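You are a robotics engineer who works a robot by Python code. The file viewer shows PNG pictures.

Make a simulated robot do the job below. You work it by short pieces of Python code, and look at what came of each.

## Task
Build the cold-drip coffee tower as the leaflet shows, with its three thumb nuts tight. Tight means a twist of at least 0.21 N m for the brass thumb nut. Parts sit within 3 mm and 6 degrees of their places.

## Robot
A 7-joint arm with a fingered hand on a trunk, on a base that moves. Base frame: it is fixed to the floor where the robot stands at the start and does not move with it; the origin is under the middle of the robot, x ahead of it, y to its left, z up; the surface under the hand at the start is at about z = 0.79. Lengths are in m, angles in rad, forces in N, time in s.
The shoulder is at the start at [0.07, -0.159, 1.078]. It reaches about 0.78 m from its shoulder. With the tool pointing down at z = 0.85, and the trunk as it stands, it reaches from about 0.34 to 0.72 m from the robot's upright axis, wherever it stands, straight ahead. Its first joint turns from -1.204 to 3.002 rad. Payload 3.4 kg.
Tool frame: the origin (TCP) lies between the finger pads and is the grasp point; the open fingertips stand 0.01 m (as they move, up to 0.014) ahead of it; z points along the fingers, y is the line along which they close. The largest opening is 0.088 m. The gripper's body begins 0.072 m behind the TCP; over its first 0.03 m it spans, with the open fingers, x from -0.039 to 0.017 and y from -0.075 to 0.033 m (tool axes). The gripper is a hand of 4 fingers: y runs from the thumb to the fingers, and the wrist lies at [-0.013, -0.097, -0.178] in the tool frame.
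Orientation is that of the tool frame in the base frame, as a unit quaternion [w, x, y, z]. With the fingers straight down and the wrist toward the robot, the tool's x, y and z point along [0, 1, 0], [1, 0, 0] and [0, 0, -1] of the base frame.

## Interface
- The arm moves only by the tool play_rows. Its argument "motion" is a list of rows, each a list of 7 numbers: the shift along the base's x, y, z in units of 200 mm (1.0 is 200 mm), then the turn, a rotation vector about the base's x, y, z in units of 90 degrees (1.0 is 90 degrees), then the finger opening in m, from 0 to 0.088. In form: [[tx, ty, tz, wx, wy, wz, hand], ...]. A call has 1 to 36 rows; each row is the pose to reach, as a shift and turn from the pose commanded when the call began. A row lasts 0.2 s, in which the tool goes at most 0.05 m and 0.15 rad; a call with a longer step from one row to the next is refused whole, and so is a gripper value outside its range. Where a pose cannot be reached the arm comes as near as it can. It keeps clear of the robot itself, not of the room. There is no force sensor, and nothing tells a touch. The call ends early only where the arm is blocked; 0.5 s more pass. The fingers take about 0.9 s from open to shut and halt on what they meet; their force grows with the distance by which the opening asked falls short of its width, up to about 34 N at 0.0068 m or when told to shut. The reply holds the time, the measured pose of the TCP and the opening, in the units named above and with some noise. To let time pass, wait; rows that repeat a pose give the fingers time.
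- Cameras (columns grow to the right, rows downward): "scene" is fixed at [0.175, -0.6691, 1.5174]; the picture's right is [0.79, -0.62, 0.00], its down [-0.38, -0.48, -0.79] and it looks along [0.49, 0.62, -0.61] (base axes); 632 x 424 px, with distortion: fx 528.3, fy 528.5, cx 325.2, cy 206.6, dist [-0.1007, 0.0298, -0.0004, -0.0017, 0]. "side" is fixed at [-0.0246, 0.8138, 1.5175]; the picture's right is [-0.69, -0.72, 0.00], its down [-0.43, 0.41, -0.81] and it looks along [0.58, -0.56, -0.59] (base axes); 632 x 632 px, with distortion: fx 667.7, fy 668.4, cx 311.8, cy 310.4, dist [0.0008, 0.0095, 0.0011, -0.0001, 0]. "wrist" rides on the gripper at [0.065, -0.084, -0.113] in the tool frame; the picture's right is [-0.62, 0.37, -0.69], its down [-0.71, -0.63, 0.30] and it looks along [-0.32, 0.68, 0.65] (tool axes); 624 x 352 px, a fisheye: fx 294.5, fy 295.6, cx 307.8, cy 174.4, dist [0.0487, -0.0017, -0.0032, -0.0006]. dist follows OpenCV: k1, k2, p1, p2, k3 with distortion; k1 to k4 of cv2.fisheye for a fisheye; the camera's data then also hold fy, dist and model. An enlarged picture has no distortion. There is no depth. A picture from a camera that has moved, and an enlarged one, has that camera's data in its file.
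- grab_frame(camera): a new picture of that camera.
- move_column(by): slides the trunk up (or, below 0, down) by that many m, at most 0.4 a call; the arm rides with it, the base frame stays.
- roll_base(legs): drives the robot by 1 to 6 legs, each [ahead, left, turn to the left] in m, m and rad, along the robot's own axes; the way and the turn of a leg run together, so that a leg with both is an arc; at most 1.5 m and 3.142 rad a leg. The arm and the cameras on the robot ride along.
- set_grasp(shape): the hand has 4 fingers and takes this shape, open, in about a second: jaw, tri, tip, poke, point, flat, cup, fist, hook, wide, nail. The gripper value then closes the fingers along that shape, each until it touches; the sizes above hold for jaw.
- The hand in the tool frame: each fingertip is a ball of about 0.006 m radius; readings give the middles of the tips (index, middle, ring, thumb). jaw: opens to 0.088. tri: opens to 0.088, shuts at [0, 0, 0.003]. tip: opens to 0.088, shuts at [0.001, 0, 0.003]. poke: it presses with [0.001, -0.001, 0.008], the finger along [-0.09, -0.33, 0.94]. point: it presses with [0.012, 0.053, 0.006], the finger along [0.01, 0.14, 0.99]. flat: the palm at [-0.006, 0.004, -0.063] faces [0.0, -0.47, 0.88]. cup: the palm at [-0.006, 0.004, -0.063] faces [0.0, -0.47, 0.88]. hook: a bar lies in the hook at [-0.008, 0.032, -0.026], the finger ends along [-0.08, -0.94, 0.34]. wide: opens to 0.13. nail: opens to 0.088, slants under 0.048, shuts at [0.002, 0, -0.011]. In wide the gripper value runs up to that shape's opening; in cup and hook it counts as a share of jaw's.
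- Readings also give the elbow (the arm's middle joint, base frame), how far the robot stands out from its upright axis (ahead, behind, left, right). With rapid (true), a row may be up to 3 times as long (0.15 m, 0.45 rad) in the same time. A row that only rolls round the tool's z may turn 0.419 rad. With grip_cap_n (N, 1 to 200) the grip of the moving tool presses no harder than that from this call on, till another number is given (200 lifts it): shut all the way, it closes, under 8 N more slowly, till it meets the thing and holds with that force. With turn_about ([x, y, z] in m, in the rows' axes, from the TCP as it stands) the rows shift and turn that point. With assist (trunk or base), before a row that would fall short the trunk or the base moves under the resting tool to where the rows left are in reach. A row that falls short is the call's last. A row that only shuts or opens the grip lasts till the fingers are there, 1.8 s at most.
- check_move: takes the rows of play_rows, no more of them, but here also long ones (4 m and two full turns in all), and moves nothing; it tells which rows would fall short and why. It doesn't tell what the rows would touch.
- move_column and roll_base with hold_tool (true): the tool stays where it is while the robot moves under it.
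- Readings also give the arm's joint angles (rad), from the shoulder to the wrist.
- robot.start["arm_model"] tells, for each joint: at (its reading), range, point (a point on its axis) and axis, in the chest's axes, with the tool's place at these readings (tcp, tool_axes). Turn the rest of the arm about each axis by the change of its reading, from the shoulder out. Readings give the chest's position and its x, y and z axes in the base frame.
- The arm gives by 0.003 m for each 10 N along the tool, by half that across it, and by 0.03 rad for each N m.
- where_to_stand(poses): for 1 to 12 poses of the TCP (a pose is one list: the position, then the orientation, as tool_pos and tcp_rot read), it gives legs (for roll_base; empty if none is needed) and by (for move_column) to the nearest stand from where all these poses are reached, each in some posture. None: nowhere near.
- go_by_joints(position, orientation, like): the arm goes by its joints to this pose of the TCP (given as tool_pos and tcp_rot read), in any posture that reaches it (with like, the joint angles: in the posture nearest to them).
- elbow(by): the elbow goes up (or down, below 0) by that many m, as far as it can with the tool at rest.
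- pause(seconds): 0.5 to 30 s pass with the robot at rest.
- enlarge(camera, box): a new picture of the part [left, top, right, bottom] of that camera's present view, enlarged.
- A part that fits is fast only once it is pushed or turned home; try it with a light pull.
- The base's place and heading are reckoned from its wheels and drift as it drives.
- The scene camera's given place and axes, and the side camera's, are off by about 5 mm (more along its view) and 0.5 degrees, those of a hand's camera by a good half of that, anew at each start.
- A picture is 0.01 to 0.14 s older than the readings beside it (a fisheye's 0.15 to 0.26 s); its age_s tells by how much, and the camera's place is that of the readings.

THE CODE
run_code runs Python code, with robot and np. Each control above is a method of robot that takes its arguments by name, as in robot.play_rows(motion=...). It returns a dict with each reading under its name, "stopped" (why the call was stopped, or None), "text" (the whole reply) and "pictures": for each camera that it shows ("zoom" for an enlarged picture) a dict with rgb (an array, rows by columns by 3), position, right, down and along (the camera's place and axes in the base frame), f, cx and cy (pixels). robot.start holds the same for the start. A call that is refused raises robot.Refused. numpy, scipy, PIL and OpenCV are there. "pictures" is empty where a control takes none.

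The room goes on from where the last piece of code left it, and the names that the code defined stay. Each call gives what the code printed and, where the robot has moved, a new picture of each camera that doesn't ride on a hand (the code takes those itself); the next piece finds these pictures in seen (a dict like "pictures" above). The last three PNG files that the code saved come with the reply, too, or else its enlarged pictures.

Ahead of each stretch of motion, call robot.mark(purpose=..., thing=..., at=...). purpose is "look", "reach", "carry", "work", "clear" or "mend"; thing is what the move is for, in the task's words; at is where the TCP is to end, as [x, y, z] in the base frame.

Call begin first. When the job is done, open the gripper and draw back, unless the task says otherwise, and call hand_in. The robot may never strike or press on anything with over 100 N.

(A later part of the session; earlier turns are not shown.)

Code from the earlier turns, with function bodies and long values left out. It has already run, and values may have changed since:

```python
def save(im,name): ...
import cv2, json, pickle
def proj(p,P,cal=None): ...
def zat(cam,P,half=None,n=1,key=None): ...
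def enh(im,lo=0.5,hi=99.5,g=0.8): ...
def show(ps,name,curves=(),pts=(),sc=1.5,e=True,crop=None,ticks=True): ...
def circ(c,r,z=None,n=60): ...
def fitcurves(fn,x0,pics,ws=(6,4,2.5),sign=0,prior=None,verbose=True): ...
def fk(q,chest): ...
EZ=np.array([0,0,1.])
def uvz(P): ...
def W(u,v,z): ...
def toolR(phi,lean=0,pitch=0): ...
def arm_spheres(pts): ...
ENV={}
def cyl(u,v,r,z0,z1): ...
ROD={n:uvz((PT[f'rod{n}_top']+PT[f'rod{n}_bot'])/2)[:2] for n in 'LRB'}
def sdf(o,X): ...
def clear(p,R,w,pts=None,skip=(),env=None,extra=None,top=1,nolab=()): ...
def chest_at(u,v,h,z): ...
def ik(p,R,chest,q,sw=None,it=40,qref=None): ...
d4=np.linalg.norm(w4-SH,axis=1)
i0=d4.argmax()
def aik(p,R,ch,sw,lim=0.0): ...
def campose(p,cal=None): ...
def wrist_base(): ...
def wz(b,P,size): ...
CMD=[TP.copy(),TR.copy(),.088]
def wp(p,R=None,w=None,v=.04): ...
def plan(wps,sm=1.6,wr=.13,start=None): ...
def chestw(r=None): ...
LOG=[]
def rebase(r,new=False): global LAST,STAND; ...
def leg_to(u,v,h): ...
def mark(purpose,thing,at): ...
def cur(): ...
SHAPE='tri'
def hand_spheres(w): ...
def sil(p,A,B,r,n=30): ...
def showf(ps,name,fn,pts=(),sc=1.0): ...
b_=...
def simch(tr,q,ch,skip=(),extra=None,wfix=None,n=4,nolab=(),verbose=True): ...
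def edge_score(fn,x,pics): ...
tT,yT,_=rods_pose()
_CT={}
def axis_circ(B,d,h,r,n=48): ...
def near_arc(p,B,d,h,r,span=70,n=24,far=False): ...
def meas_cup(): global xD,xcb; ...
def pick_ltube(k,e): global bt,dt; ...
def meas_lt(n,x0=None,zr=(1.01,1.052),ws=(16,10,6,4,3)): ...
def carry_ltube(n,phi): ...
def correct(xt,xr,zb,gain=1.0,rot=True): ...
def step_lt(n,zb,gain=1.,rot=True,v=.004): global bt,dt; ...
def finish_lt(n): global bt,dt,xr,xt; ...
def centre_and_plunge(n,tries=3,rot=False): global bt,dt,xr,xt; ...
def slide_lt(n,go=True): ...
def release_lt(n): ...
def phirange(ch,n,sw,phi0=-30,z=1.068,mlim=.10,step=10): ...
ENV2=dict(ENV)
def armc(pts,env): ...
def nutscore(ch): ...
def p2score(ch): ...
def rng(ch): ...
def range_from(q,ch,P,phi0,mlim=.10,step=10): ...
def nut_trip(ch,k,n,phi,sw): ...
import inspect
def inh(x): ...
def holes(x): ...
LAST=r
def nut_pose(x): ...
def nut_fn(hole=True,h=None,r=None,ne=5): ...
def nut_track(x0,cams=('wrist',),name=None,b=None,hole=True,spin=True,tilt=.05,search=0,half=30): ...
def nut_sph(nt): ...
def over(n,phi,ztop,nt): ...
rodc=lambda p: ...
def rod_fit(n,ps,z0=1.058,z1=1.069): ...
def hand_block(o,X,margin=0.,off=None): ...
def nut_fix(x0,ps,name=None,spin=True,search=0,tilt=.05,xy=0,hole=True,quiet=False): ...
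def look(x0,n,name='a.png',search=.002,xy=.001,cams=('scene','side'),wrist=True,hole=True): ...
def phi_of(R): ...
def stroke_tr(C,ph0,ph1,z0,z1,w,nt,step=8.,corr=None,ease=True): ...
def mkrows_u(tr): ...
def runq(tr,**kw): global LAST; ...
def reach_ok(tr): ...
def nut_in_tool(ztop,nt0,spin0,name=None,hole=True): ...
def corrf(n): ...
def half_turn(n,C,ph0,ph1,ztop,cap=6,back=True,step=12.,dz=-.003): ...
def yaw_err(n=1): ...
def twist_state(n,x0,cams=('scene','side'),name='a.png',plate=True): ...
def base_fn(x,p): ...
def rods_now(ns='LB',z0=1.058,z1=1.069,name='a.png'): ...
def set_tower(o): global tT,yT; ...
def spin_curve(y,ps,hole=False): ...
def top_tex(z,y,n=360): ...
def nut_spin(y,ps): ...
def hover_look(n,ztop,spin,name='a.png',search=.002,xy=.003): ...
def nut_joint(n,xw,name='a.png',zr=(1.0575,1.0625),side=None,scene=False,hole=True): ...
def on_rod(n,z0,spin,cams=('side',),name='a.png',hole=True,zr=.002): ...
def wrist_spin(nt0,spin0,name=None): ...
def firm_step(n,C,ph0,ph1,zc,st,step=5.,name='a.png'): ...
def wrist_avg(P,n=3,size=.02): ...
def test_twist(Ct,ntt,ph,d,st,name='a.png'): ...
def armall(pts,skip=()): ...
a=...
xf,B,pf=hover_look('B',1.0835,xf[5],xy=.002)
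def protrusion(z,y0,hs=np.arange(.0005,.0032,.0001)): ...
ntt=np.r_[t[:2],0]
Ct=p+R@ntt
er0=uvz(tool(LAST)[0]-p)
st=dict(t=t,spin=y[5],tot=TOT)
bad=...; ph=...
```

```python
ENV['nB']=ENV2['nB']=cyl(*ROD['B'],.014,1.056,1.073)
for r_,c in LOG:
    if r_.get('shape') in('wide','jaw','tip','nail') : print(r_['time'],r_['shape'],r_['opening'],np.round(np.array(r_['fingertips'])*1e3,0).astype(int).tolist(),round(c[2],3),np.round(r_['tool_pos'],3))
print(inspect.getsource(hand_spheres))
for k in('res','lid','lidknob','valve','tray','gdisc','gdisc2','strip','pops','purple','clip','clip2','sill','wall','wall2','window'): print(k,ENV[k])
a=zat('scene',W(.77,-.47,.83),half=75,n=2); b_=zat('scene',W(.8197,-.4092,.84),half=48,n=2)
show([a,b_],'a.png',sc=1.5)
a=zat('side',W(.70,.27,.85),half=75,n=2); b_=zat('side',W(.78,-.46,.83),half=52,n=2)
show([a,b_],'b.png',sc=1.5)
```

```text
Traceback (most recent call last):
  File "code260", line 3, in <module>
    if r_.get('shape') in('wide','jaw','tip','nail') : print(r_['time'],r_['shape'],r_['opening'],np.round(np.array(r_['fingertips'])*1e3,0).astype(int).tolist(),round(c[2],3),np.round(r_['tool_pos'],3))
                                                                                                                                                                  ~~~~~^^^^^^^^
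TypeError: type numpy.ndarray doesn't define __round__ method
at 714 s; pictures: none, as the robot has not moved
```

```python
for r_,c in LOG:
    if r_.get('shape') in('wide','jaw','tip','nail') : print(r_['time'],r_['shape'],r_['opening'],np.round(np.array(r_['fingertips'])*1e3,0).astype(int).tolist(),float(c[2]),np.round(r_['tool_pos'],3))
for k in('res','lid','lidknob','valve','tray','gdisc','gdisc2','strip','pops','purple','clip','clip2','sill','wall','wall2','window'): print(k,ENV[k])
a=zat('scene',W(.77,-.47,.83),half=75,n=2); b_=zat('scene',W(.8197,-.4092,.84),half=48,n=2)
show([a,b_],'a.png',sc=1.5)
a=zat('side',W(.70,.27,.85),half=75,n=2); b_=zat('side',W(.78,-.46,.83),half=52,n=2)
show([a,b_],'b.png',sc=1.5)
```

```text
7.7 wide 0.0998 [[6, 55, -1], [-9, 56, 0], [-22, 57, -4], [0, -56, -2]] 0.1 [ 0.708 -0.222  0.844]
9.0 wide 0.0998 [[6, 55, -1], [-9, 56, 0], [-22, 57, -4], [0, -56, -2]] 0.1 [ 0.711 -0.218  0.802]
10.4 wide 0.0802 [[4, 44, 4], [-9, 45, 4], [-23, 42, 0], [1, -50, 2]] 0.0 [ 0.711 -0.218  0.802]
12.3 wide 0.0521 [[5, 28, 4], [-9, 24, 4], [-23, 22, 1], [0, -36, 3]] 0.0 [ 0.711 -0.219  0.909]
16.9 wide 0.1006 [[5, 55, -2], [-9, 56, 0], [-23, 56, -3], [0, -56, -2]] 0.1 [ 0.699 -0.22   0.795]
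18.5 wide 0.0761 [[5, 47, 3], [-9, 45, 3], [-23, 41, 0], [0, -52, 0]] 0.0 [ 0.7   -0.219  0.798]
20.0 wide 0.0761 [[5, 45, 4], [-9, 45, 3], [-24, 40, 0], [0, -50, 1]] 0.0 [ 0.698 -0.219  0.828]
24.9 wide 0.0765 [[5, 44, 4], [-9, 44, 2], [-23, 39, 0], [1, -50, 1]] 0.0 [ 0.606 -0.003  0.976]
27.2 wide 0.0767 [[5, 44, 4], [-9, 44, 2], [-23, 40, 1], [0, -50, 1]] 0.0 [ 0.606 -0.006  0.832]
28.9 wide 0.0766 [[5, 44, 4], [-9, 44, 2], [-23, 40, 1], [1, -50, 1]] 0.0 [ 0.604 -0.003  0.823]
30.4 wide 0.0952 [[5, 51, 2], [-9, 55, 1], [-23, 55, -2], [1, -55, -2]] 0.097 [ 0.605 -0.006  0.821]
33.1 wide 0.0941 [[5, 51, 2], [-9, 55, 1], [-23, 55, -2], [-1, -56, -1]] 0.097 [ 0.607 -0.003  1.105]
36.7 wide 0.0737 [[6, 43, 3], [-10, 42, 3], [-23, 44, 0], [0, -44, 2]] 0.074 [ 0.777 -0.119  0.895]
37.8 wide 0.0737 [[6, 43, 3], [-10, 42, 3], [-23, 44, 0], [0, -44, 2]] 0.074 [ 0.783 -0.12   0.866]
39.6 wide 0.0454 [[5, 29, 3], [-10, 30, 4], [-23, 25, 0], [1, -30, 2]] 0.0 [ 0.783 -0.12   0.866]
41.2 wide 0.0449 [[6, 27, 4], [-10, 29, 4], [-23, 23, 0], [1, -31, 4]] 0.0 [ 0.783 -0.12   0.9  ]
46.6 wide 0.0437 [[4, 26, 3], [-9, 27, 5], [-23, 23, 0], [1, -30, 2]] 0.0 [ 0.605 -0.002  0.901]
47.7 wide 0.0437 [[4, 26, 3], [-9, 27, 5], [-23, 23, 0], [1, -30, 2]] 0.0 [ 0.605 -0.002  0.892]
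48.9 wide 0.0725 [[6, 42, 3], [-9, 43, 4], [-22, 41, 0], [0, -43, 3]] 0.072 [ 0.605 -0.002  0.89 ]
51.8 wide 0.0727 [[6, 42, 3], [-9, 43, 4], [-22, 41, 0], [0, -43, 3]] 0.072 [ 0.605 -0.001  1.107]
55.9 wide 0.0788 [[5, 45, 3], [-9, 45, 4], [-23, 45, 0], [0, -46, 3]] 0.078 [ 0.706 -0.128  0.832]
57.1 wide 0.0788 [[5, 45, 3], [-9, 45, 4], [-23, 45, 0], [0, -46, 3]] 0.078 [ 0.703 -0.128  0.809]
59.1 wide 0.0502 [[5, 28, 3], [-8, 31, 3], [-24, 26, 0], [1, -33, 3]] 0.0 [ 0.703 -0.128  0.809]
60.6 wide 0.0498 [[5, 28, 3], [-9, 30, 3], [-23, 25, 0], [-1, -35, 3]] 0.0 [ 0.703 -0.13   0.858]
65.3 wide 0.0494 [[5, 26, 3], [-9, 30, 3], [-23, 25, 0], [-1, -35, 2]] 0.0 [0.604 0.002 0.923]
66.7 wide 0.0494 [[5, 26, 3], [-9, 30, 5], [-23, 25, 0], [-1, -35, 3]] 0.0 [ 0.606 -0.     0.909]
67.8 wide 0.0749 [[5, 42, 4], [-9, 43, 4], [-23, 42, 1], [0, -44, 3]] 0.074 [0.606 0.    0.909]
70.4 wide 0.0736 [[5, 43, 2], [-9, 44, 3], [-23, 42, 1], [0, -44, 3]] 0.074 [0.605 0.001 1.111]
res ('c', array([ 0.7563, -0.5018]), 0.0425, 0.79, 0.876)
lid ('c', array([ 0.6562, -0.4876]), 0.043, 0.79, 0.802)
lidknob ('c', array([ 0.6556, -0.4875]), 0.0085, 0.79, 0.819)
valve ('c', array([ 0.8197, -0.4092]), 0.007, 0.79, 0.888)
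tray ('b', array([ 0.512, -0.56 ,  0.79 ]), array([ 0.598, -0.42 ,  0.813]))
gdisc ('c', array([ 0.728, -0.127]), 0.033, 0.79, 0.801)
gdisc2 ('c', array([ 0.67, -0.59]), 0.035, 0.79, 0.802)
strip ('b', array([ 0.8 , -0.43,  0.79]), array([ 0.84 , -0.1  ,  0.799]))
pops ('b', array([ 0.7 , -0.9 ,  0.79]), array([ 0.8 , -0.66,  0.92]))
purple ('b', array([0.66 , 0.592, 0.79 ]), array([0.72, 0.64, 0.89]))
clip ('b', array([ 0.695, -0.212,  0.79 ]), array([ 0.78 , -0.183,  0.822]))
clip2 ('b', array([ 0.78, -0.65,  0.79]), array([ 0.81 , -0.56 ,  0.822]))
sill ('b', array([ 0.839, -0.237,  0.9  ]), array([1.   , 1.5  , 0.931]))
wall ('b', array([ 0.877, -2.   ,  0.   ]), array([ 1.2   , -0.2065,  2.5   ]))
wall2 ('b', array([ 0.877, -2.   ,  0.   ]), array([1.2 , 2.  , 0.93]))
window ('b', array([ 0.95, -2.  ,  0.  ]), array([1.2, 2. , 2.5]))
at 714 s; pictures: a.png, b.png
```

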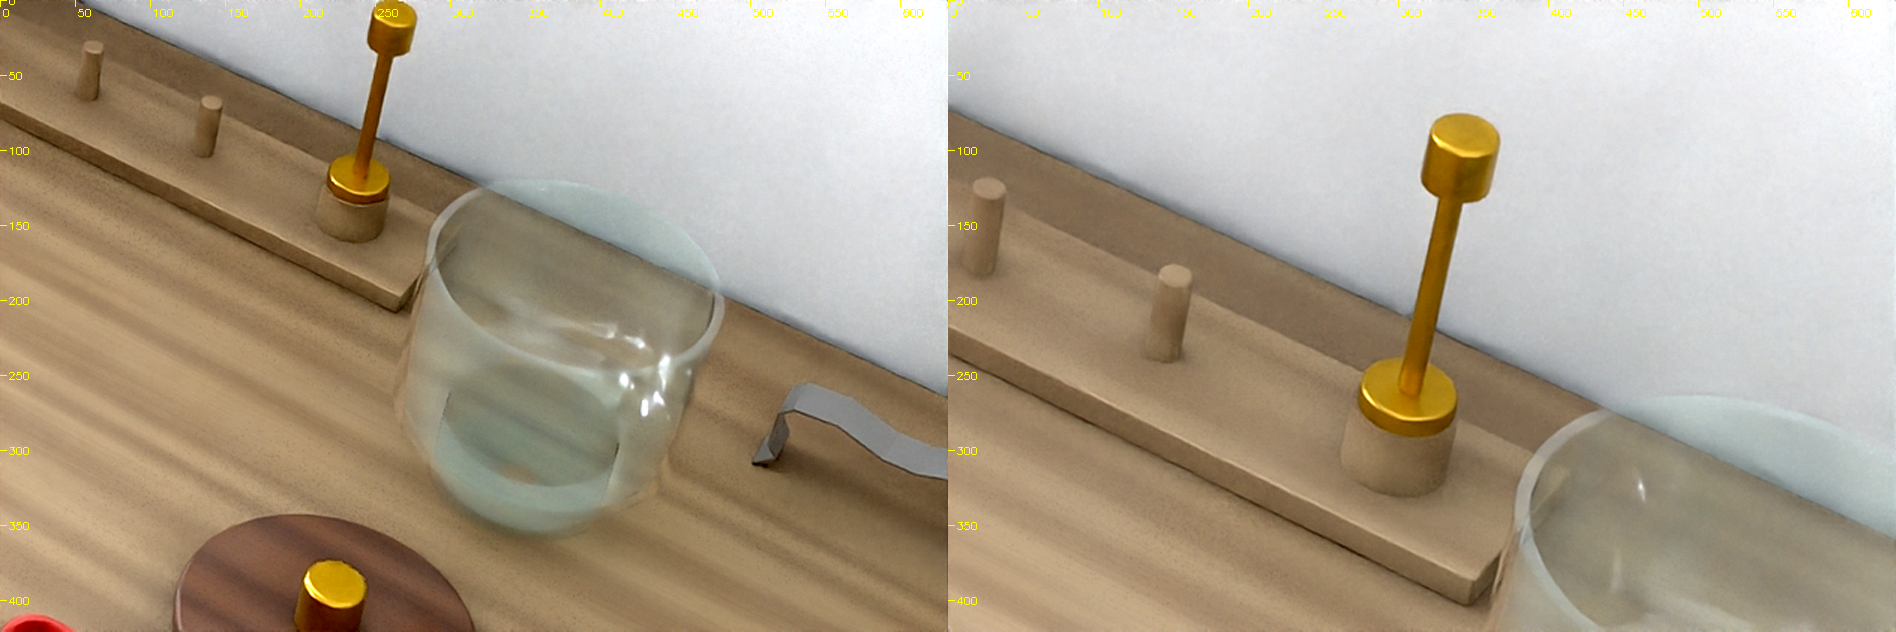

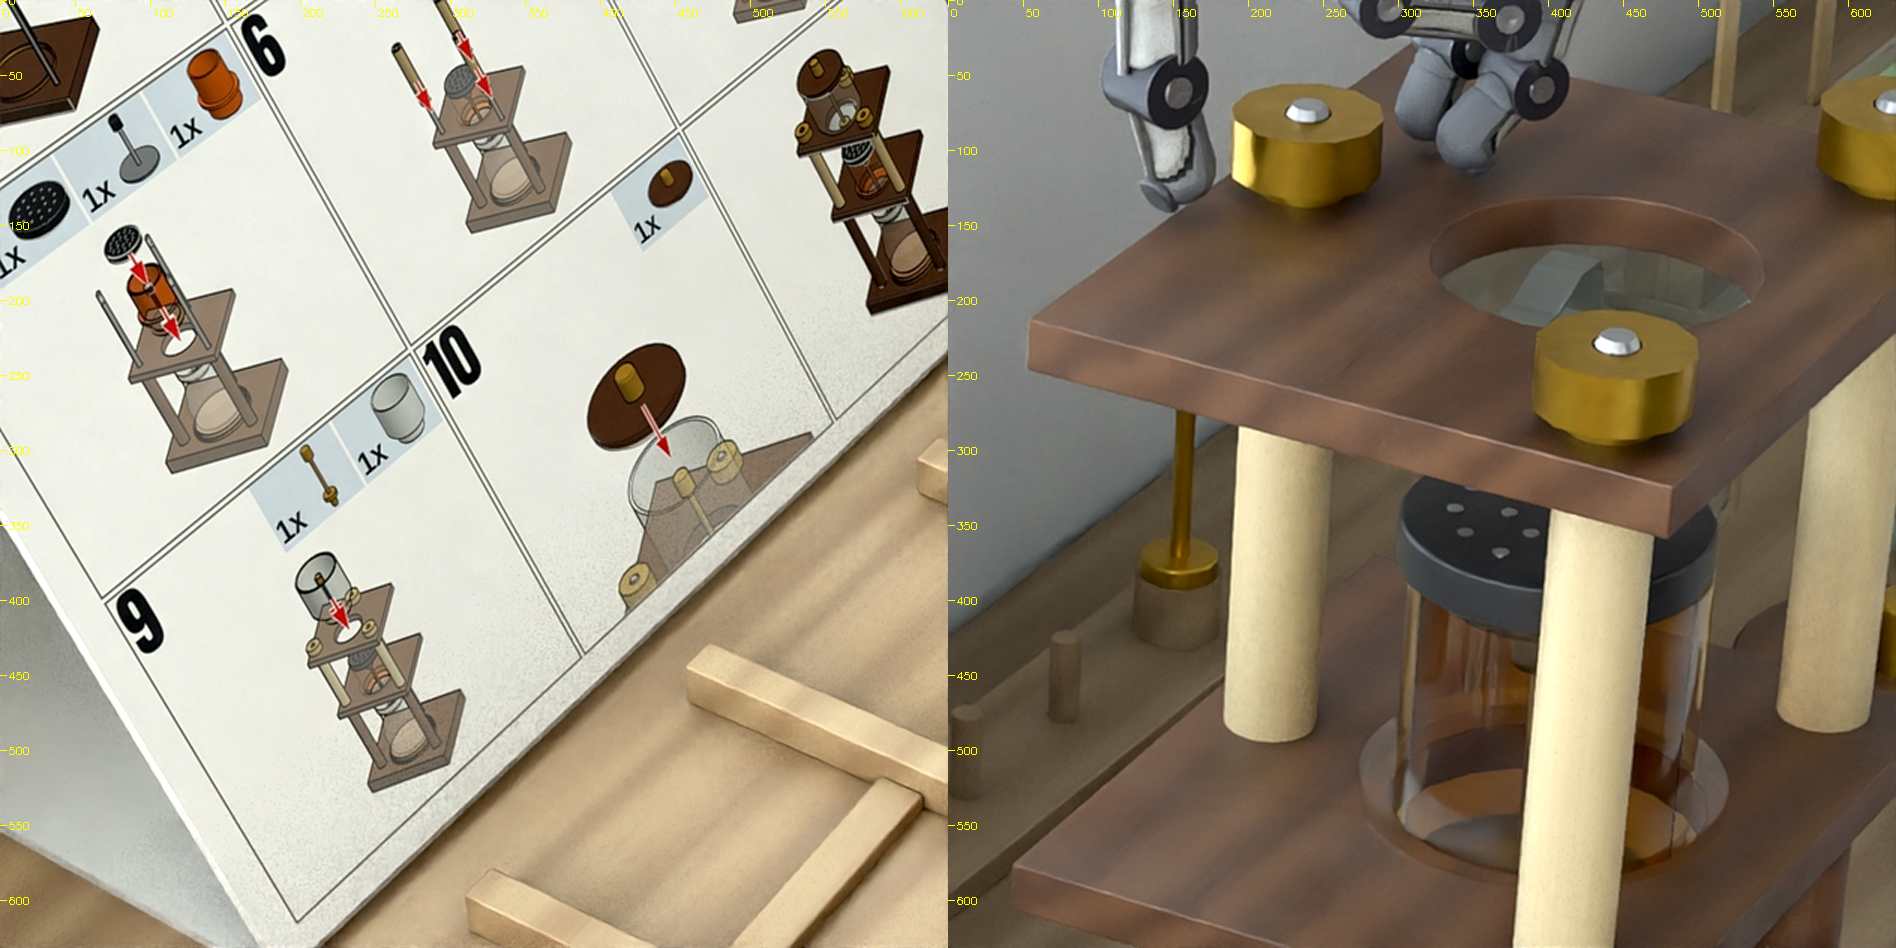

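```python
RES=np.array([.7563,-.5018]); VAL=np.array([.8197,-.4092]); LID=np.array([.656,-.4875])
oS=campose(pf[0])[0]; oD=campose(pf[1])[0]; print(pf[0]['cam'],uvz(oS),uvz(oD),d4[i0])
def vis(pts,o,P):
    A,_=arm_spheres(pts); d=P-o; L=np.linalg.norm(d); d/=L; t=np.clip((A[:,:3]-o)@d,0,L); return float((np.linalg.norm(A[:,:3]-o-t[:,None]*d,axis=1)-A[:,3]-.012).min())
def best_post(ch,P,phi,sws=range(10,91,10)):
    out=[]
    for sw in sws:
        s=[a for a in aik(P,toolR(phi),ch,sw,.06) if a[0][5]>0 and a[0][1]<2]
        if s: pts=fk(s[0][0],ch)[2]; out.append((sw,round(s[0][1],2),round(vis(pts,oS,W(*tT,1.08)),3)))
    return out
zch=chestw()[0][2]
for (u,v) in((.09,.04),(.15,.04),(.17,.0),(.15,-.04),(.125,-.10),(.09,-.10)):
    ch=chest_at(u,v,0,zch); print('stand',u,v)
    for nm,P,phis in(('res',W(*RES,.86),(-20,-45)),('val',W(*VAL,.883),(-20,-45)),('lid',W(*LID,.816),(-20,)),('top',W(*tT,1.11),(0,-20,-45)),('high',W(*tT,1.215),(0,-20,-45))):
        for phi in phis:
            b_=best_post(ch,P,phi); print('   ',nm,phi,' '.join(f'{a}:{m}'+(f'/{int(vv*1e3)}' if nm in('top','high') else '') for a,m,vv in b_))
```

```text
scene [ 0.0235 -0.6919  1.5189] [0.1546 0.7984 1.5154] 0.5748821451424659
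stand 0.09 0.04
    res -20 
    res -45 
    val -20 
    val -45 
    lid -20 40:0.2 50:0.1
    top 0 40:0.1/98 50:0.16/75 60:0.27/39 70:0.44/9 80:0.48/-13 90:0.48/-26
    top -20 20:0.07/119 30:0.11/119 40:0.17/117 50:0.25/77 60:0.38/40 70:0.47/7 80:0.47/-15 90:0.43/-26
    top -45 10:0.13/143 20:0.16/143 30:0.22/143 40:0.29/120 50:0.39/82 60:0.53/45 70:0.4/11 80:0.26/-17 90:0.13/-29
    high 0 60:0.14/75 70:0.29/42 80:0.49/13 90:0.54/-9
    high -20 50:0.11/110 60:0.23/75 70:0.4/42 80:0.44/13 90:0.31/-11
    high -45 30:0.08/179 40:0.15/148 50:0.25/114 60:0.38/80 70:0.27/49 80:0.14/22
stand 0.15 0.04
    res -20 
    res -45 
    val -20 
    val -45 
    lid -20 10:0.67 20:0.13 30:0.07 60:0.08 70:0.09 80:0.07
    top 0 70:0.13/-10 80:0.24/-34 90:0.24/-47
    top -20 60:0.15/25 70:0.24/-15 80:0.24/-46 90:0.24/-54
    top -45 40:0.12/111 50:0.23/72 60:0.32/32 70:0.32/-6 80:0.19/-42
    high 0 80:0.25/-10 90:0.46/-38
    high -20 70:0.19/22 80:0.39/-11 90:0.24/-39
    high -45 50:0.07/98 60:0.22/63 70:0.21/30 80:0.07/2
stand 0.17 0.0
    res -20 
    res -45 10:0.56 20:0.82 30:0.89 40:0.91 50:0.91 60:0.89 70:0.85 80:0.81 90:0.73
    val -20 30:0.16 40:0.25 50:0.31 60:0.33 70:0.34 80:0.32 90:0.3
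    val -45 10:0.59 20:0.82 30:0.95 40:1.01 50:1.02 60:1.0 70:0.98 80:0.94 90:0.89
    lid -20 10:0.98 20:0.97 30:0.98 40:0.91 50:0.72 60:0.6 70:0.5 80:0.33
    top 0 60:0.1/-6 70:0.16/-44 80:0.16/-52 90:0.16/-39
    top -20 50:0.12/40 60:0.17/4 70:0.17/-31 80:0.17/-62 90:0.17/-42
    top -45 30:0.07/108 40:0.18/80 50:0.27/48 60:0.27/17 70:0.25/-14 80:0.1/-40
    high 0 70:0.15/-11 80:0.38/-37 90:0.38/-58
    high -20 60:0.13/29 70:0.34/-1 80:0.28/-26 90:0.13/-44
    high -45 50:0.15/66 60:0.26/39 70:0.12/15
stand 0.15 -0.04
    res -20 40:0.1 50:0.18 60:0.22 70:0.23 80:0.22 90:0.19
    res -45 10:0.69 20:0.93 30:1.04 40:1.05 50:1.04 60:1.01 70:0.97 80:0.92 90:0.78
    val -20 20:0.18 30:0.3 40:0.38 50:0.42 60:0.44 70:0.43 80:0.41 90:0.39
    val -45 10:0.59 20:0.8 30:0.85 40:0.91 50:0.95 60:0.98 70:1.01 80:0.98 90:0.92
    lid -20 10:0.99 20:0.98 30:0.99 40:1.05 50:1.03 60:0.86 70:0.73 80:0.58 90:0.15
    top 0 40:0.08/52 50:0.2/18 60:0.25/-18 70:0.25/-48 80:0.25/-48 90:0.25/-28
    top -20 30:0.08/84 40:0.19/55 50:0.28/23 60:0.28/-8 70:0.28/-37 80:0.28/-59 90:0.2/-43
    top -45 20:0.11/110 30:0.21/87 40:0.32/60 50:0.4/33 60:0.37/4 70:0.22/-23 80:0.07/-48
    high 0 60:0.2/7 70:0.4/-20 80:0.46/-41 90:0.35/-56
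    high -20 50:0.16/42 60:0.33/15 70:0.38/-10 80:0.23/-31 90:0.09/-49
    high -45 40:0.17/74 50:0.31/50 60:0.22/26 70:0.08/4
stand 0.125 -0.1
    res -20 20:0.2 30:0.38 40:0.48 50:0.51 60:0.51 70:0.49 80:0.46 90:0.41
    res -45 10:0.8 20:0.91 30:0.99 40:1.06 50:1.12 60:1.15 70:1.11 80:1.06 90:0.85
    val -20 10:0.19 20:0.36 30:0.45 40:0.5 50:0.53 60:0.54 70:0.53 80:0.52 90:0.49
    val -45 10:0.54 20:0.65 30:0.69 40:0.73 50:0.76 60:0.78 70:0.8 80:0.81 90:0.81
    lid -20 10:1.0 20:1.0 30:1.02 40:1.04 50:1.04 60:1.04 70:0.99 80:0.85 90:0.43
    top 0 20:0.11/73 30:0.19/48 40:0.3/21 50:0.4/-8 60:0.4/-37 70:0.4/-59 80:0.4/-43 90:0.4/-21
    top -20 10:0.08/97 20:0.16/76 30:0.26/52 40:0.37/26 50:0.46/1 60:0.46/-25 70:0.44/-49 80:0.3/-54 90:0.16/-35
    top -45 10:0.17/98 20:0.26/79 30:0.36/58 40:0.47/34 50:0.46/10 60:0.32/-12 70:0.18/-35
    high 0 40:0.15/36 50:0.29/10 60:0.44/-15 70:0.57/-37 80:0.43/-54 90:0.29/-55
    high -20 30:0.12/63 40:0.24/40 50:0.37/17 60:0.46/-4 70:0.32/-24 80:0.18/-41
    high -45 20:0.13/86 30:0.23/67 40:0.34/47 50:0.3/27 60:0.17/8
stand 0.09 -0.1
    res -20 40:0.08 50:0.13 60:0.16 70:0.17 80:0.17 90:0.16
    res -45 10:0.46 20:0.67 30:0.82 40:0.84 50:0.85 60:0.85 70:0.84 80:0.82 90:0.79
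    val -20 
    val -45 
    lid -20 10:0.97 20:1.08 30:1.13 40:1.19 50:1.12 60:1.0 70:0.89 80:0.78 90:0.61
    top 0 10:0.13/98 20:0.19/86 30:0.27/60 40:0.37/29 50:0.49/0 60:0.54/-29 70:0.54/-53 80:0.54/-42 90:0.47/-20
    top -20 10:0.17/112 20:0.24/90 30:0.33/65 40:0.43/37 50:0.56/8 60:0.6/-19 70:0.49/-43 80:0.36/-52 90:0.23/-34
    top -45 10:0.25/114 20:0.33/94 30:0.42/70 40:0.52/46 50:0.49/20 60:0.36/-5 70:0.22/-28 80:0.09/-52
    high 0 30:0.13/75 40:0.23/48 50:0.35/22 60:0.49/-3 70:0.61/-27 80:0.48/-45 90:0.35/-53
    high -20 20:0.11/101 30:0.2/78 40:0.3/54 50:0.42/29 60:0.5/6 70:0.37/-15 80:0.24/-33 90:0.11/-49
    high -45 10:0.14/121 20:0.21/103 30:0.3/83 40:0.4/63 50:0.33/41 60:0.21/20 70:0.09/1
at 714 s; pictures: none, as the robot has not moved
```

```python
p,R=cur(); cu=uvz(chestw()[0]); print(cu)
shift=W(.125-cu[0],-.10-cu[1],0)
Rr=toolR(-42); ntr=np.array([-.0045,-.002,-.006]); Pr=W(*RES,.8752)-Rr@ntr
Ppre=Pr-shift+[0,0,.085]; print(uvz(Ppre))
wps=[wp(p+[0,0,.04],R,.042,v=.025),wp(W(.70,-.27,1.10),toolR(-70),.06,v=.05),wp(Ppre,Rr,.088,v=.045)]
tr=plan(wps,sm=2.); q=simch(tr[1:],np.array(LAST['joint angles']),chestw(),n=6)
qq=np.array(LAST['joint angles']); w_=[]
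for a in tr: qq,_,pts=ik(a[0],a[1],chestw(),qq,it=10); w_.append(armall(pts)[0])
print(min(w_),reach_ok(tr))
SH0=SHAPE; SHAPE='wide'
ch=chestw()
for s in np.linspace(0,1,5):
    c2=(ch[0]+shift*s,ch[1]); pp,RR,pts,_=fk(q,c2); print(np.round(uvz(pp),3),clear(pp,RR,.13,pts,top=3))
# rim against the fingers for several depths
for dep in(.004,.006,.008,.012):
    S,lab=hand_spheres(.084); o=cyl(-.0045,-.002,.042,-1,dep); X=S[:,:3]*[1,1,-1]; d=sdf(o,X)-S[:,3]
    print(dep,{k:(round(float(d[lab==k].min()*1e3),1),round(float(d[lab==k][-1]*1e3),1)) for k in('index','middle','ring','thumb')})
SHAPE=SH0
```

```text
[0.0929 0.0342 1.1833]
[ 0.7287 -0.3656  0.9542]
14 rows; hand [(0.013, 'nB', 'index', 0), (0.0207, 'rodB', 'index', 0), (0.024, 'plate2', 'middle', 0), (0.0384, 'uB', 'middle', 0), (0.0572, 'nR', 'middle', 1), (0.0664, 'rodR', 'middle', 1)] arm (0.095, 'rodR', 12) q [ 2.    0.64  0.38  1.06  1.74  0.66 -1.97] sw 35 e 0.0001 margin 0.2 (6, 1) jump 0.15
(0.076, 'plate2', 'fore') True
[ 0.729 -0.366  0.954] [(0.0381, 'plate2', 'cam'), (0.0623, 'valve', 'index'), (0.0772, 'res', 'ring')]
[ 0.737 -0.399  0.954] [(0.0658, 'valve', 'index'), (0.0669, 'plate2', 'cam'), (0.069, 'res', 'middle')]
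[ 0.745 -0.433  0.954] [(0.0677, 'res', 'middle'), (0.069, 'wall', 'index'), (0.0719, 'wall2', 'index')]
[ 0.753 -0.466  0.954] [(0.061, 'wall', 'index'), (0.0642, 'wall2', 'index'), (0.0679, 'res', 'middle')]
[ 0.761 -0.5    0.954] [(0.0529, 'wall', 'index'), (0.0566, 'wall2', 'index'), (0.0738, 'res', 'middle')]
0.004 {'index': (0.6, 2.6), 'middle': (0.3, 1.6), 'ring': (2.9, 4.8), 'thumb': (-3.3, -2.3)}
0.006 {'index': (0.0, 2.6), 'middle': (-0.2, 1.6), 'ring': (2.4, 4.8), 'thumb': (-3.3, -2.3)}
0.008 {'index': (-0.9, 2.6), 'middle': (-0.8, 1.6), 'ring': (2.1, 4.8), 'thumb': (-3.8, -2.3)}
0.012 {'index': (-1.9, 2.6), 'middle': (-1.7, 1.6), 'ring': (0.3, 4.8), 'thumb': (-4.4, -2.3)}
at 714 s; pictures: scene, side
```

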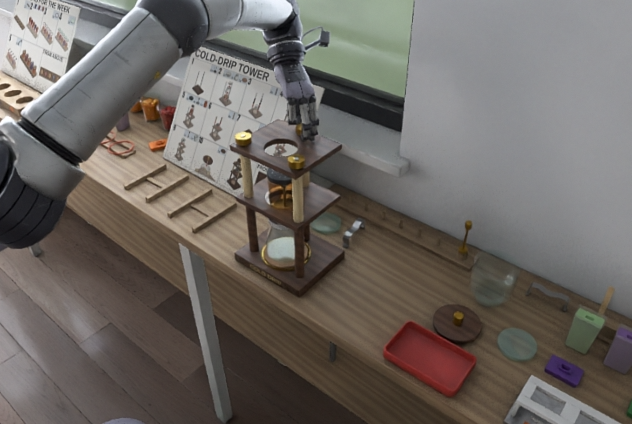

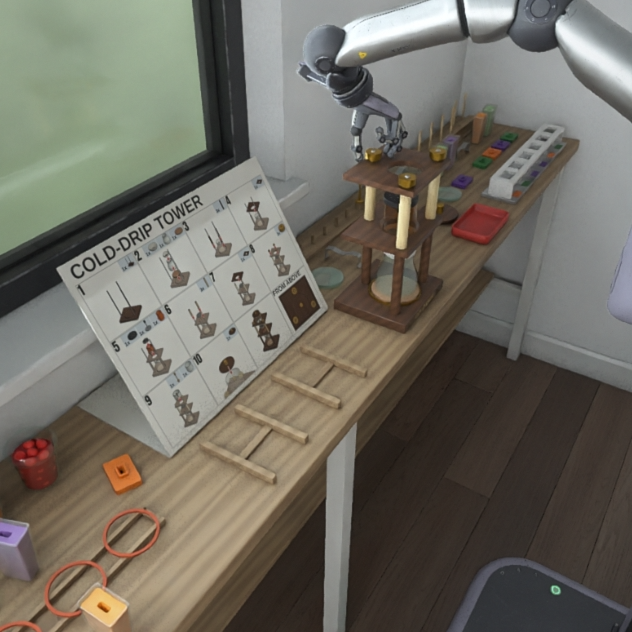

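```python
mark('reach','glass reservoir',Pr)
if runq(tr):
    r=robot.set_grasp(shape='wide'); LAST=r; CMD[2]=.13; SHAPE='wide'
    L=leg_to(.125,-.10,0); print(L)
    r=robot.roll_base(legs=[L]); rebase(r,True); CMD[2]=.13; _CT.clear(); print(r['text'][:420], r['stopped'])
    print(uvz(cur()[0]),uvz(chestw()[0]))
    bb=wrist_base(); save(cv2.resize(enh(bb['rgb']),None,fx=2,fy=2,interpolation=cv2.INTER_CUBIC),'a.png')
    z1=wz(bb,W(*RES,.84),.065); show([z1],'b.png',[circ(W(*RES,.8752),.042,n=40),circ(W(*RES,.79),.027,n=24),circ(W(*RES,.81),.042,n=24)],sc=1.6)
```

```text
t 718.1 phi -42.1 read err [-0.5 -1.2  1.9] open 0.0881 q [ 2.02  0.64  0.36  1.07  1.75  0.65 -1.97] sw 34
[0.03135394111024465, -0.13419670031189893, -0.0028468268517241324]
time: 720.7
tool_pos: [0.8502, -0.3285, 0.954]
tcp_rot: [-0.001, 0.864, 0.504, 0.001]
opening: 0.1294
shape: wide
fingertips: [[0.0048, 0.0699, -0.0133], [-0.0093, 0.0703, -0.011], [-0.0235, 0.0709, -0.0135], [0.0, -0.0705, -0.0119]]
joint angles: [2.016, 0.637, 0.363, 1.066, 1.756, 0.648, -1.976]
elbow: [0.4941, -0.3186, 1.2573]
trunk travel left (down, up): [-0.806, 0.034]
robot x, y, heading: [0.1436, -0.073, 0.22 None
[ 0.7581 -0.5031  0.9552] [ 0.1238 -0.1006  1.1838]
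at 721 s; pictures: scene, side, a.png, b.png
```

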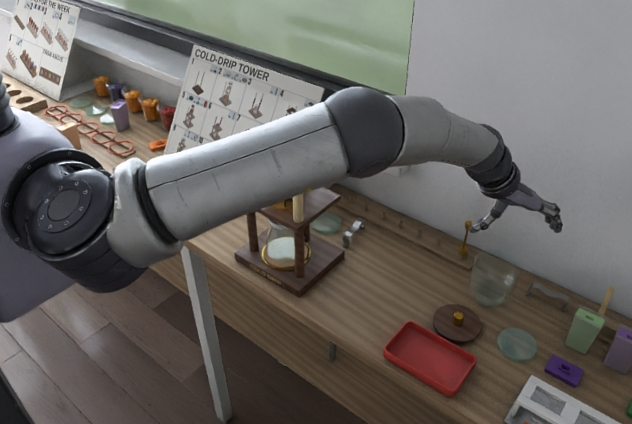

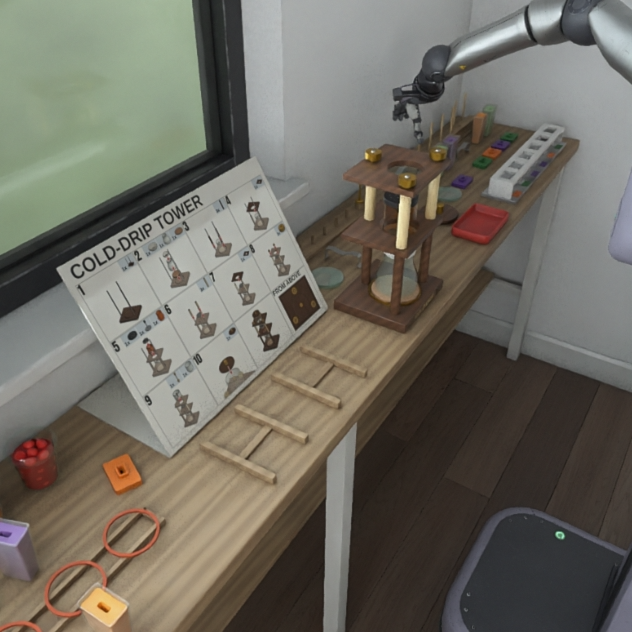

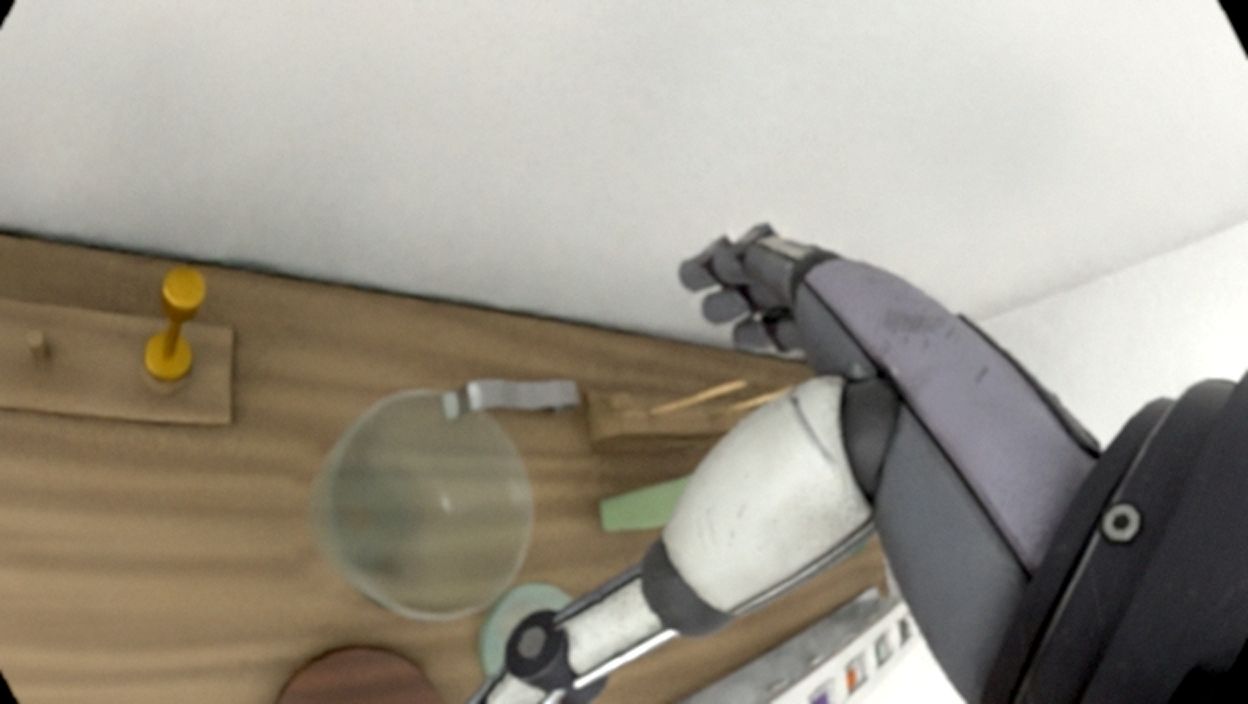

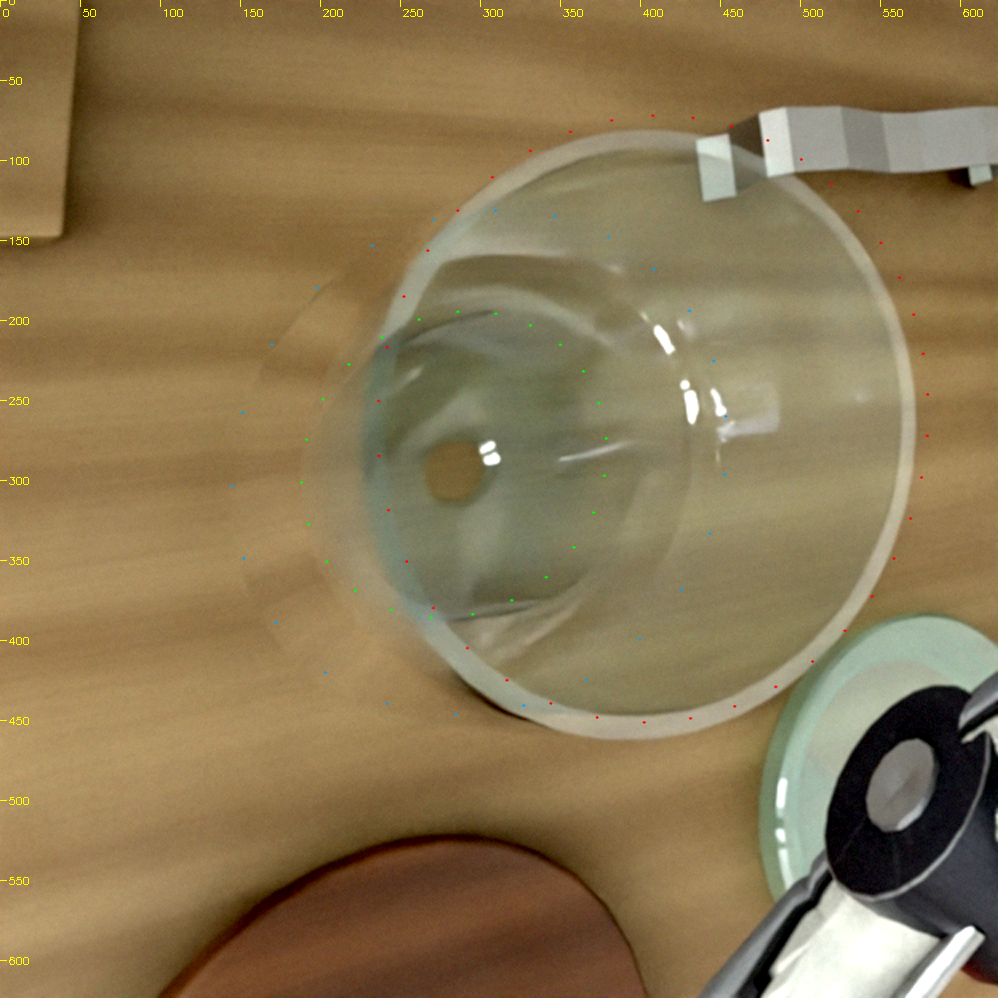

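```python
zv=wz(bb,W(*VAL,.85),.05); zl=wz(bb,W(*LID,.80)+W(.03,0,0),.05)
sr=zat('scene',W(*RES,.84),half=48,n=2); sv=zat('scene',W(*VAL,.845),half=48,n=2); dv=zat('side',W(*VAL,.84),half=40,n=2)
for p_,k in((z1,'res'),(zv,'val'),(sr,'res'),(sv,'val')): p_['obj']=k
def valve_curves(p,T,d,G):
    """T: centre of the knob's top; d: axis (up); G: knob r, knob length, stem r, collar top below T, collar r, collar thickness"""
    rk,lk,rs,hc,rc,tc=G
    return [axis_circ(T,d,0,rk-.0004,n=32)]+sil(p,T-d*.002,T-d*(lk-.001),rk,10)+[near_arc(p,T,d,-lk,rk,span=60,n=12)]+sil(p,T-d*(lk+.012),T-d*(hc-.010),rs,24)+[near_arc(p,T,d,-hc,rc-.0003,span=150,n=32),near_arc(p,T,d,-hc-tc,rc,span=70,n=16)]
def fn(x,p):
    off=x[0:3] if p['cam']=='wrist' else 0
    if p['obj']=='res': cs=[circ(x[3:6],x[6],n=90),circ(x[3:6],x[7],n=90)]
    else: cs=valve_curves(p,x[8:11],EZ,x[11:17])
    return [c-off for c in cs]
x0=np.r_[0,0,0,W(*RES,.8752),.042,.039,W(*VAL,.8868),.0068,.012,.0026,.067,.0098,.005]
pics=[z1,zv,sr,sv]
best=max((edge_score(fn,np.r_[W(du,dv_,0),x0[3:]],[z1,zv]),du,dv_) for du in np.arange(-.008,.0081,.001) for dv_ in np.arange(-.008,.0081,.001)); print(best)
x0[:3]=W(best[1],best[2],0)
xs=fitcurves(fn,x0,pics,ws=(7,5,3,2.5),prior=lambda v:np.r_[v[2]/.001,(v[3:6]-x0[3:6])/.002,(v[8:11]-x0[8:11])/.002],verbose=False)
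print('wrist off',np.round(uvz(xs[:3])*1e3,1),'res',np.round(uvz(xs[3:6]),4),xs[6:8],'valve',np.round(uvz(xs[8:11]),4),np.round(xs[11:]*1e3,2))
showf([z1,sr],'a.png',lambda p:fn(xs,p),sc=1.4); dv['obj']='val'; showf([zv,sv,dv],'b.png',lambda p:fn(xs,p),sc=1.0)
```

```text
(np.float64(12.443140373209738), np.float64(0.002), np.float64(-0.001))
wrist off [ 2.  -1.4  2. ] res [ 0.7564 -0.5019  0.8753] [0.042  0.0393] valve [ 0.8203 -0.41    0.8865] [ 7.01 12.07  2.42 68.08  9.98  4.33]
at 721 s; pictures: a.png, b.png
```

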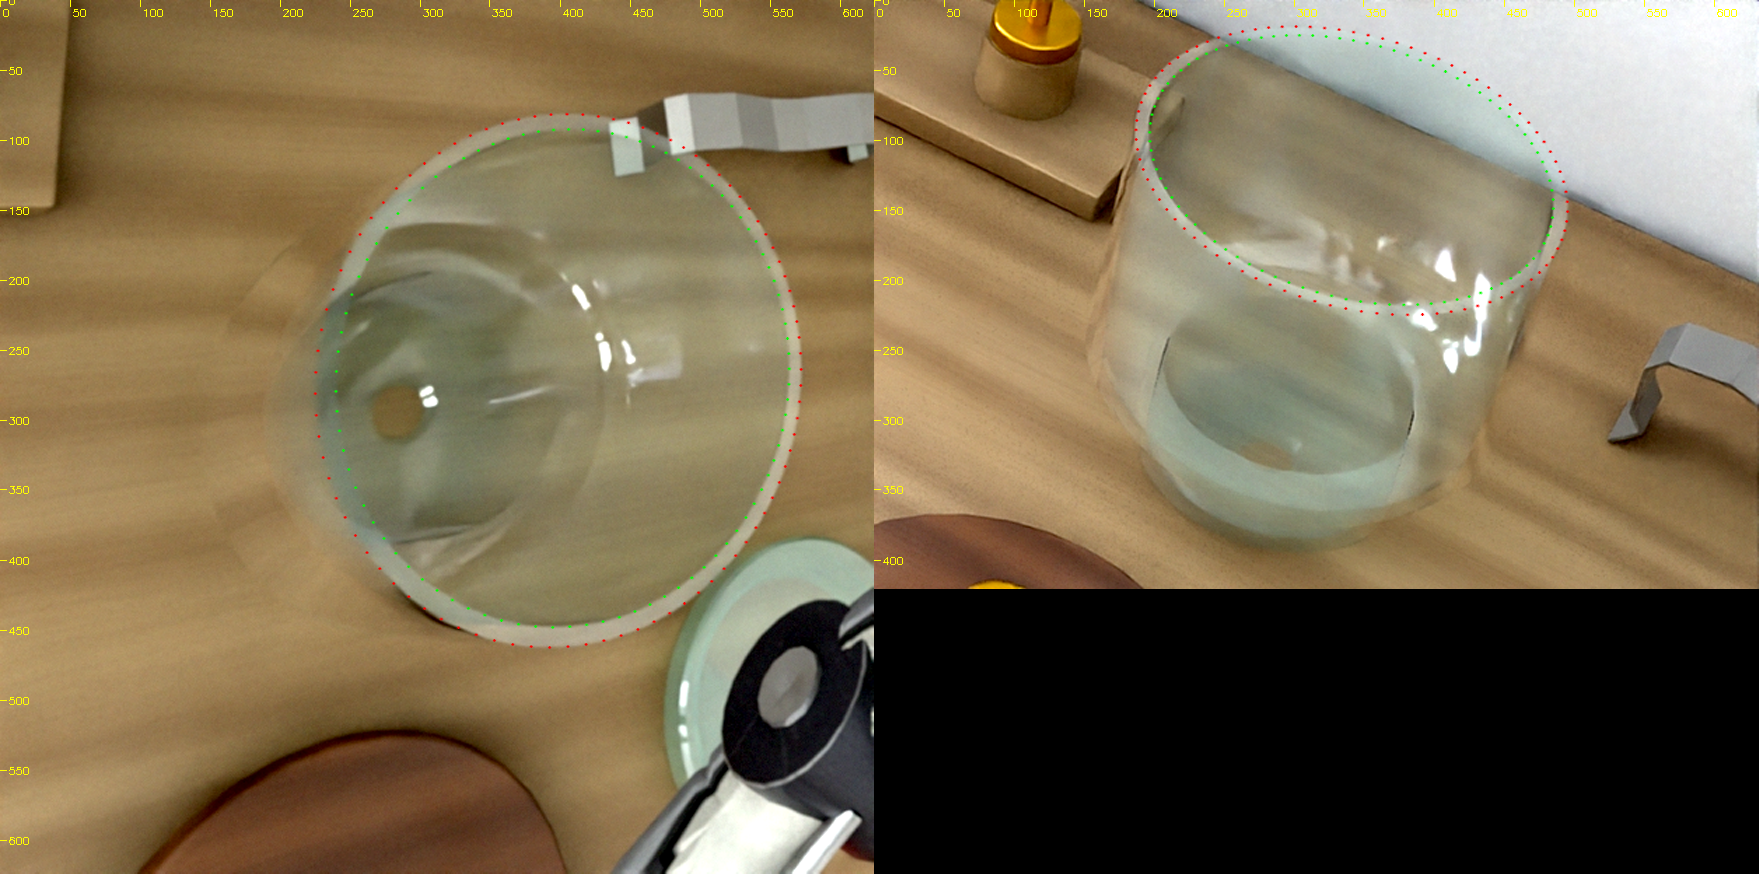

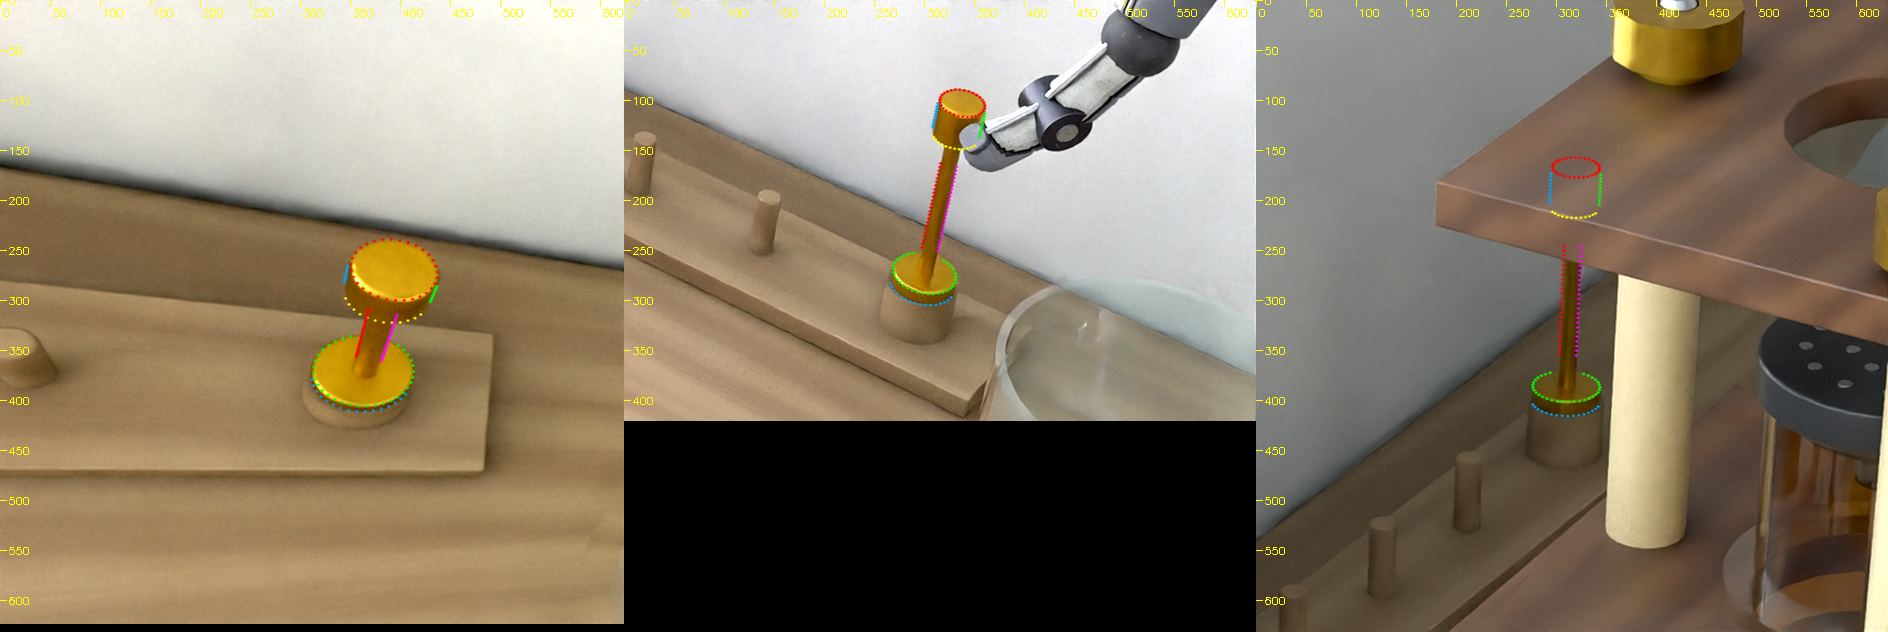

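```python
WOFF=xs[:3].copy(); RESP=xs[3:6].copy(); VALP=xs[8:11].copy(); VG=np.array([.007,.012,.00245,.068,.010,.0043])
z1b=wz(bb,W(*RES,.795),.018); z1b['rgb']=np.mean([z1b['rgb']]+[wz(bb,W(*RES,.795),.018)['rgb'] for i in range(2)],0).astype(np.uint8)
def fh(v,p): return [circ(np.r_[RESP[:2],v[0]]-WOFF,v[1],n=40)]
b0=max((edge_score(fh,[z,r_],[z1b]),z,r_) for z in np.arange(.788,.81,.0005) for r_ in np.arange(.004,.007,.00025)); print(b0)
v=fitcurves(fh,b0[1:],[z1b],ws=(8,6,4),verbose=False); print('hole',v)
prof=[(.027,.791),(.027,.80),(.027,.811),(.042,.82),(.042,.8753)]
show([z1b],'a.png',fh(v,z1b),sc=1.2)
sr2=zat('scene',W(*RES,.815),half=36,n=3)
im=cv2.resize(enh(sr2['rgb'],2,98,1.),None,fx=2.4,fy=2.4,interpolation=cv2.INTER_CUBIC)
for r_ in(.027,.042):
    for z in np.arange(.79,.8351,.005):
        for c in sil(sr2,np.r_[RESP[:2],z],np.r_[RESP[:2],z+.001],r_,2):
            q=(proj(sr2,c[0])+.5)*2.4; cv2.circle(im,(int(q[0]),int(q[1])),2,(255,0,0) if round(z*1000)%10==0 else (0,0,255),-1)
for q in(proj(sr2,circ(np.r_[RESP[:2],.7905],.027,n=30))+.5)*2.4: cv2.circle(im,(int(q[0]),int(q[1])),1,(255,255,0),-1)
save(im,'b.png')
```

```text
(np.float64(1.150939841320962), np.float64(0.7939999999999994), np.float64(0.0067500000000000025))
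hole [0.7937 0.007 ]
at 721 s; pictures: a.png, b.png
```

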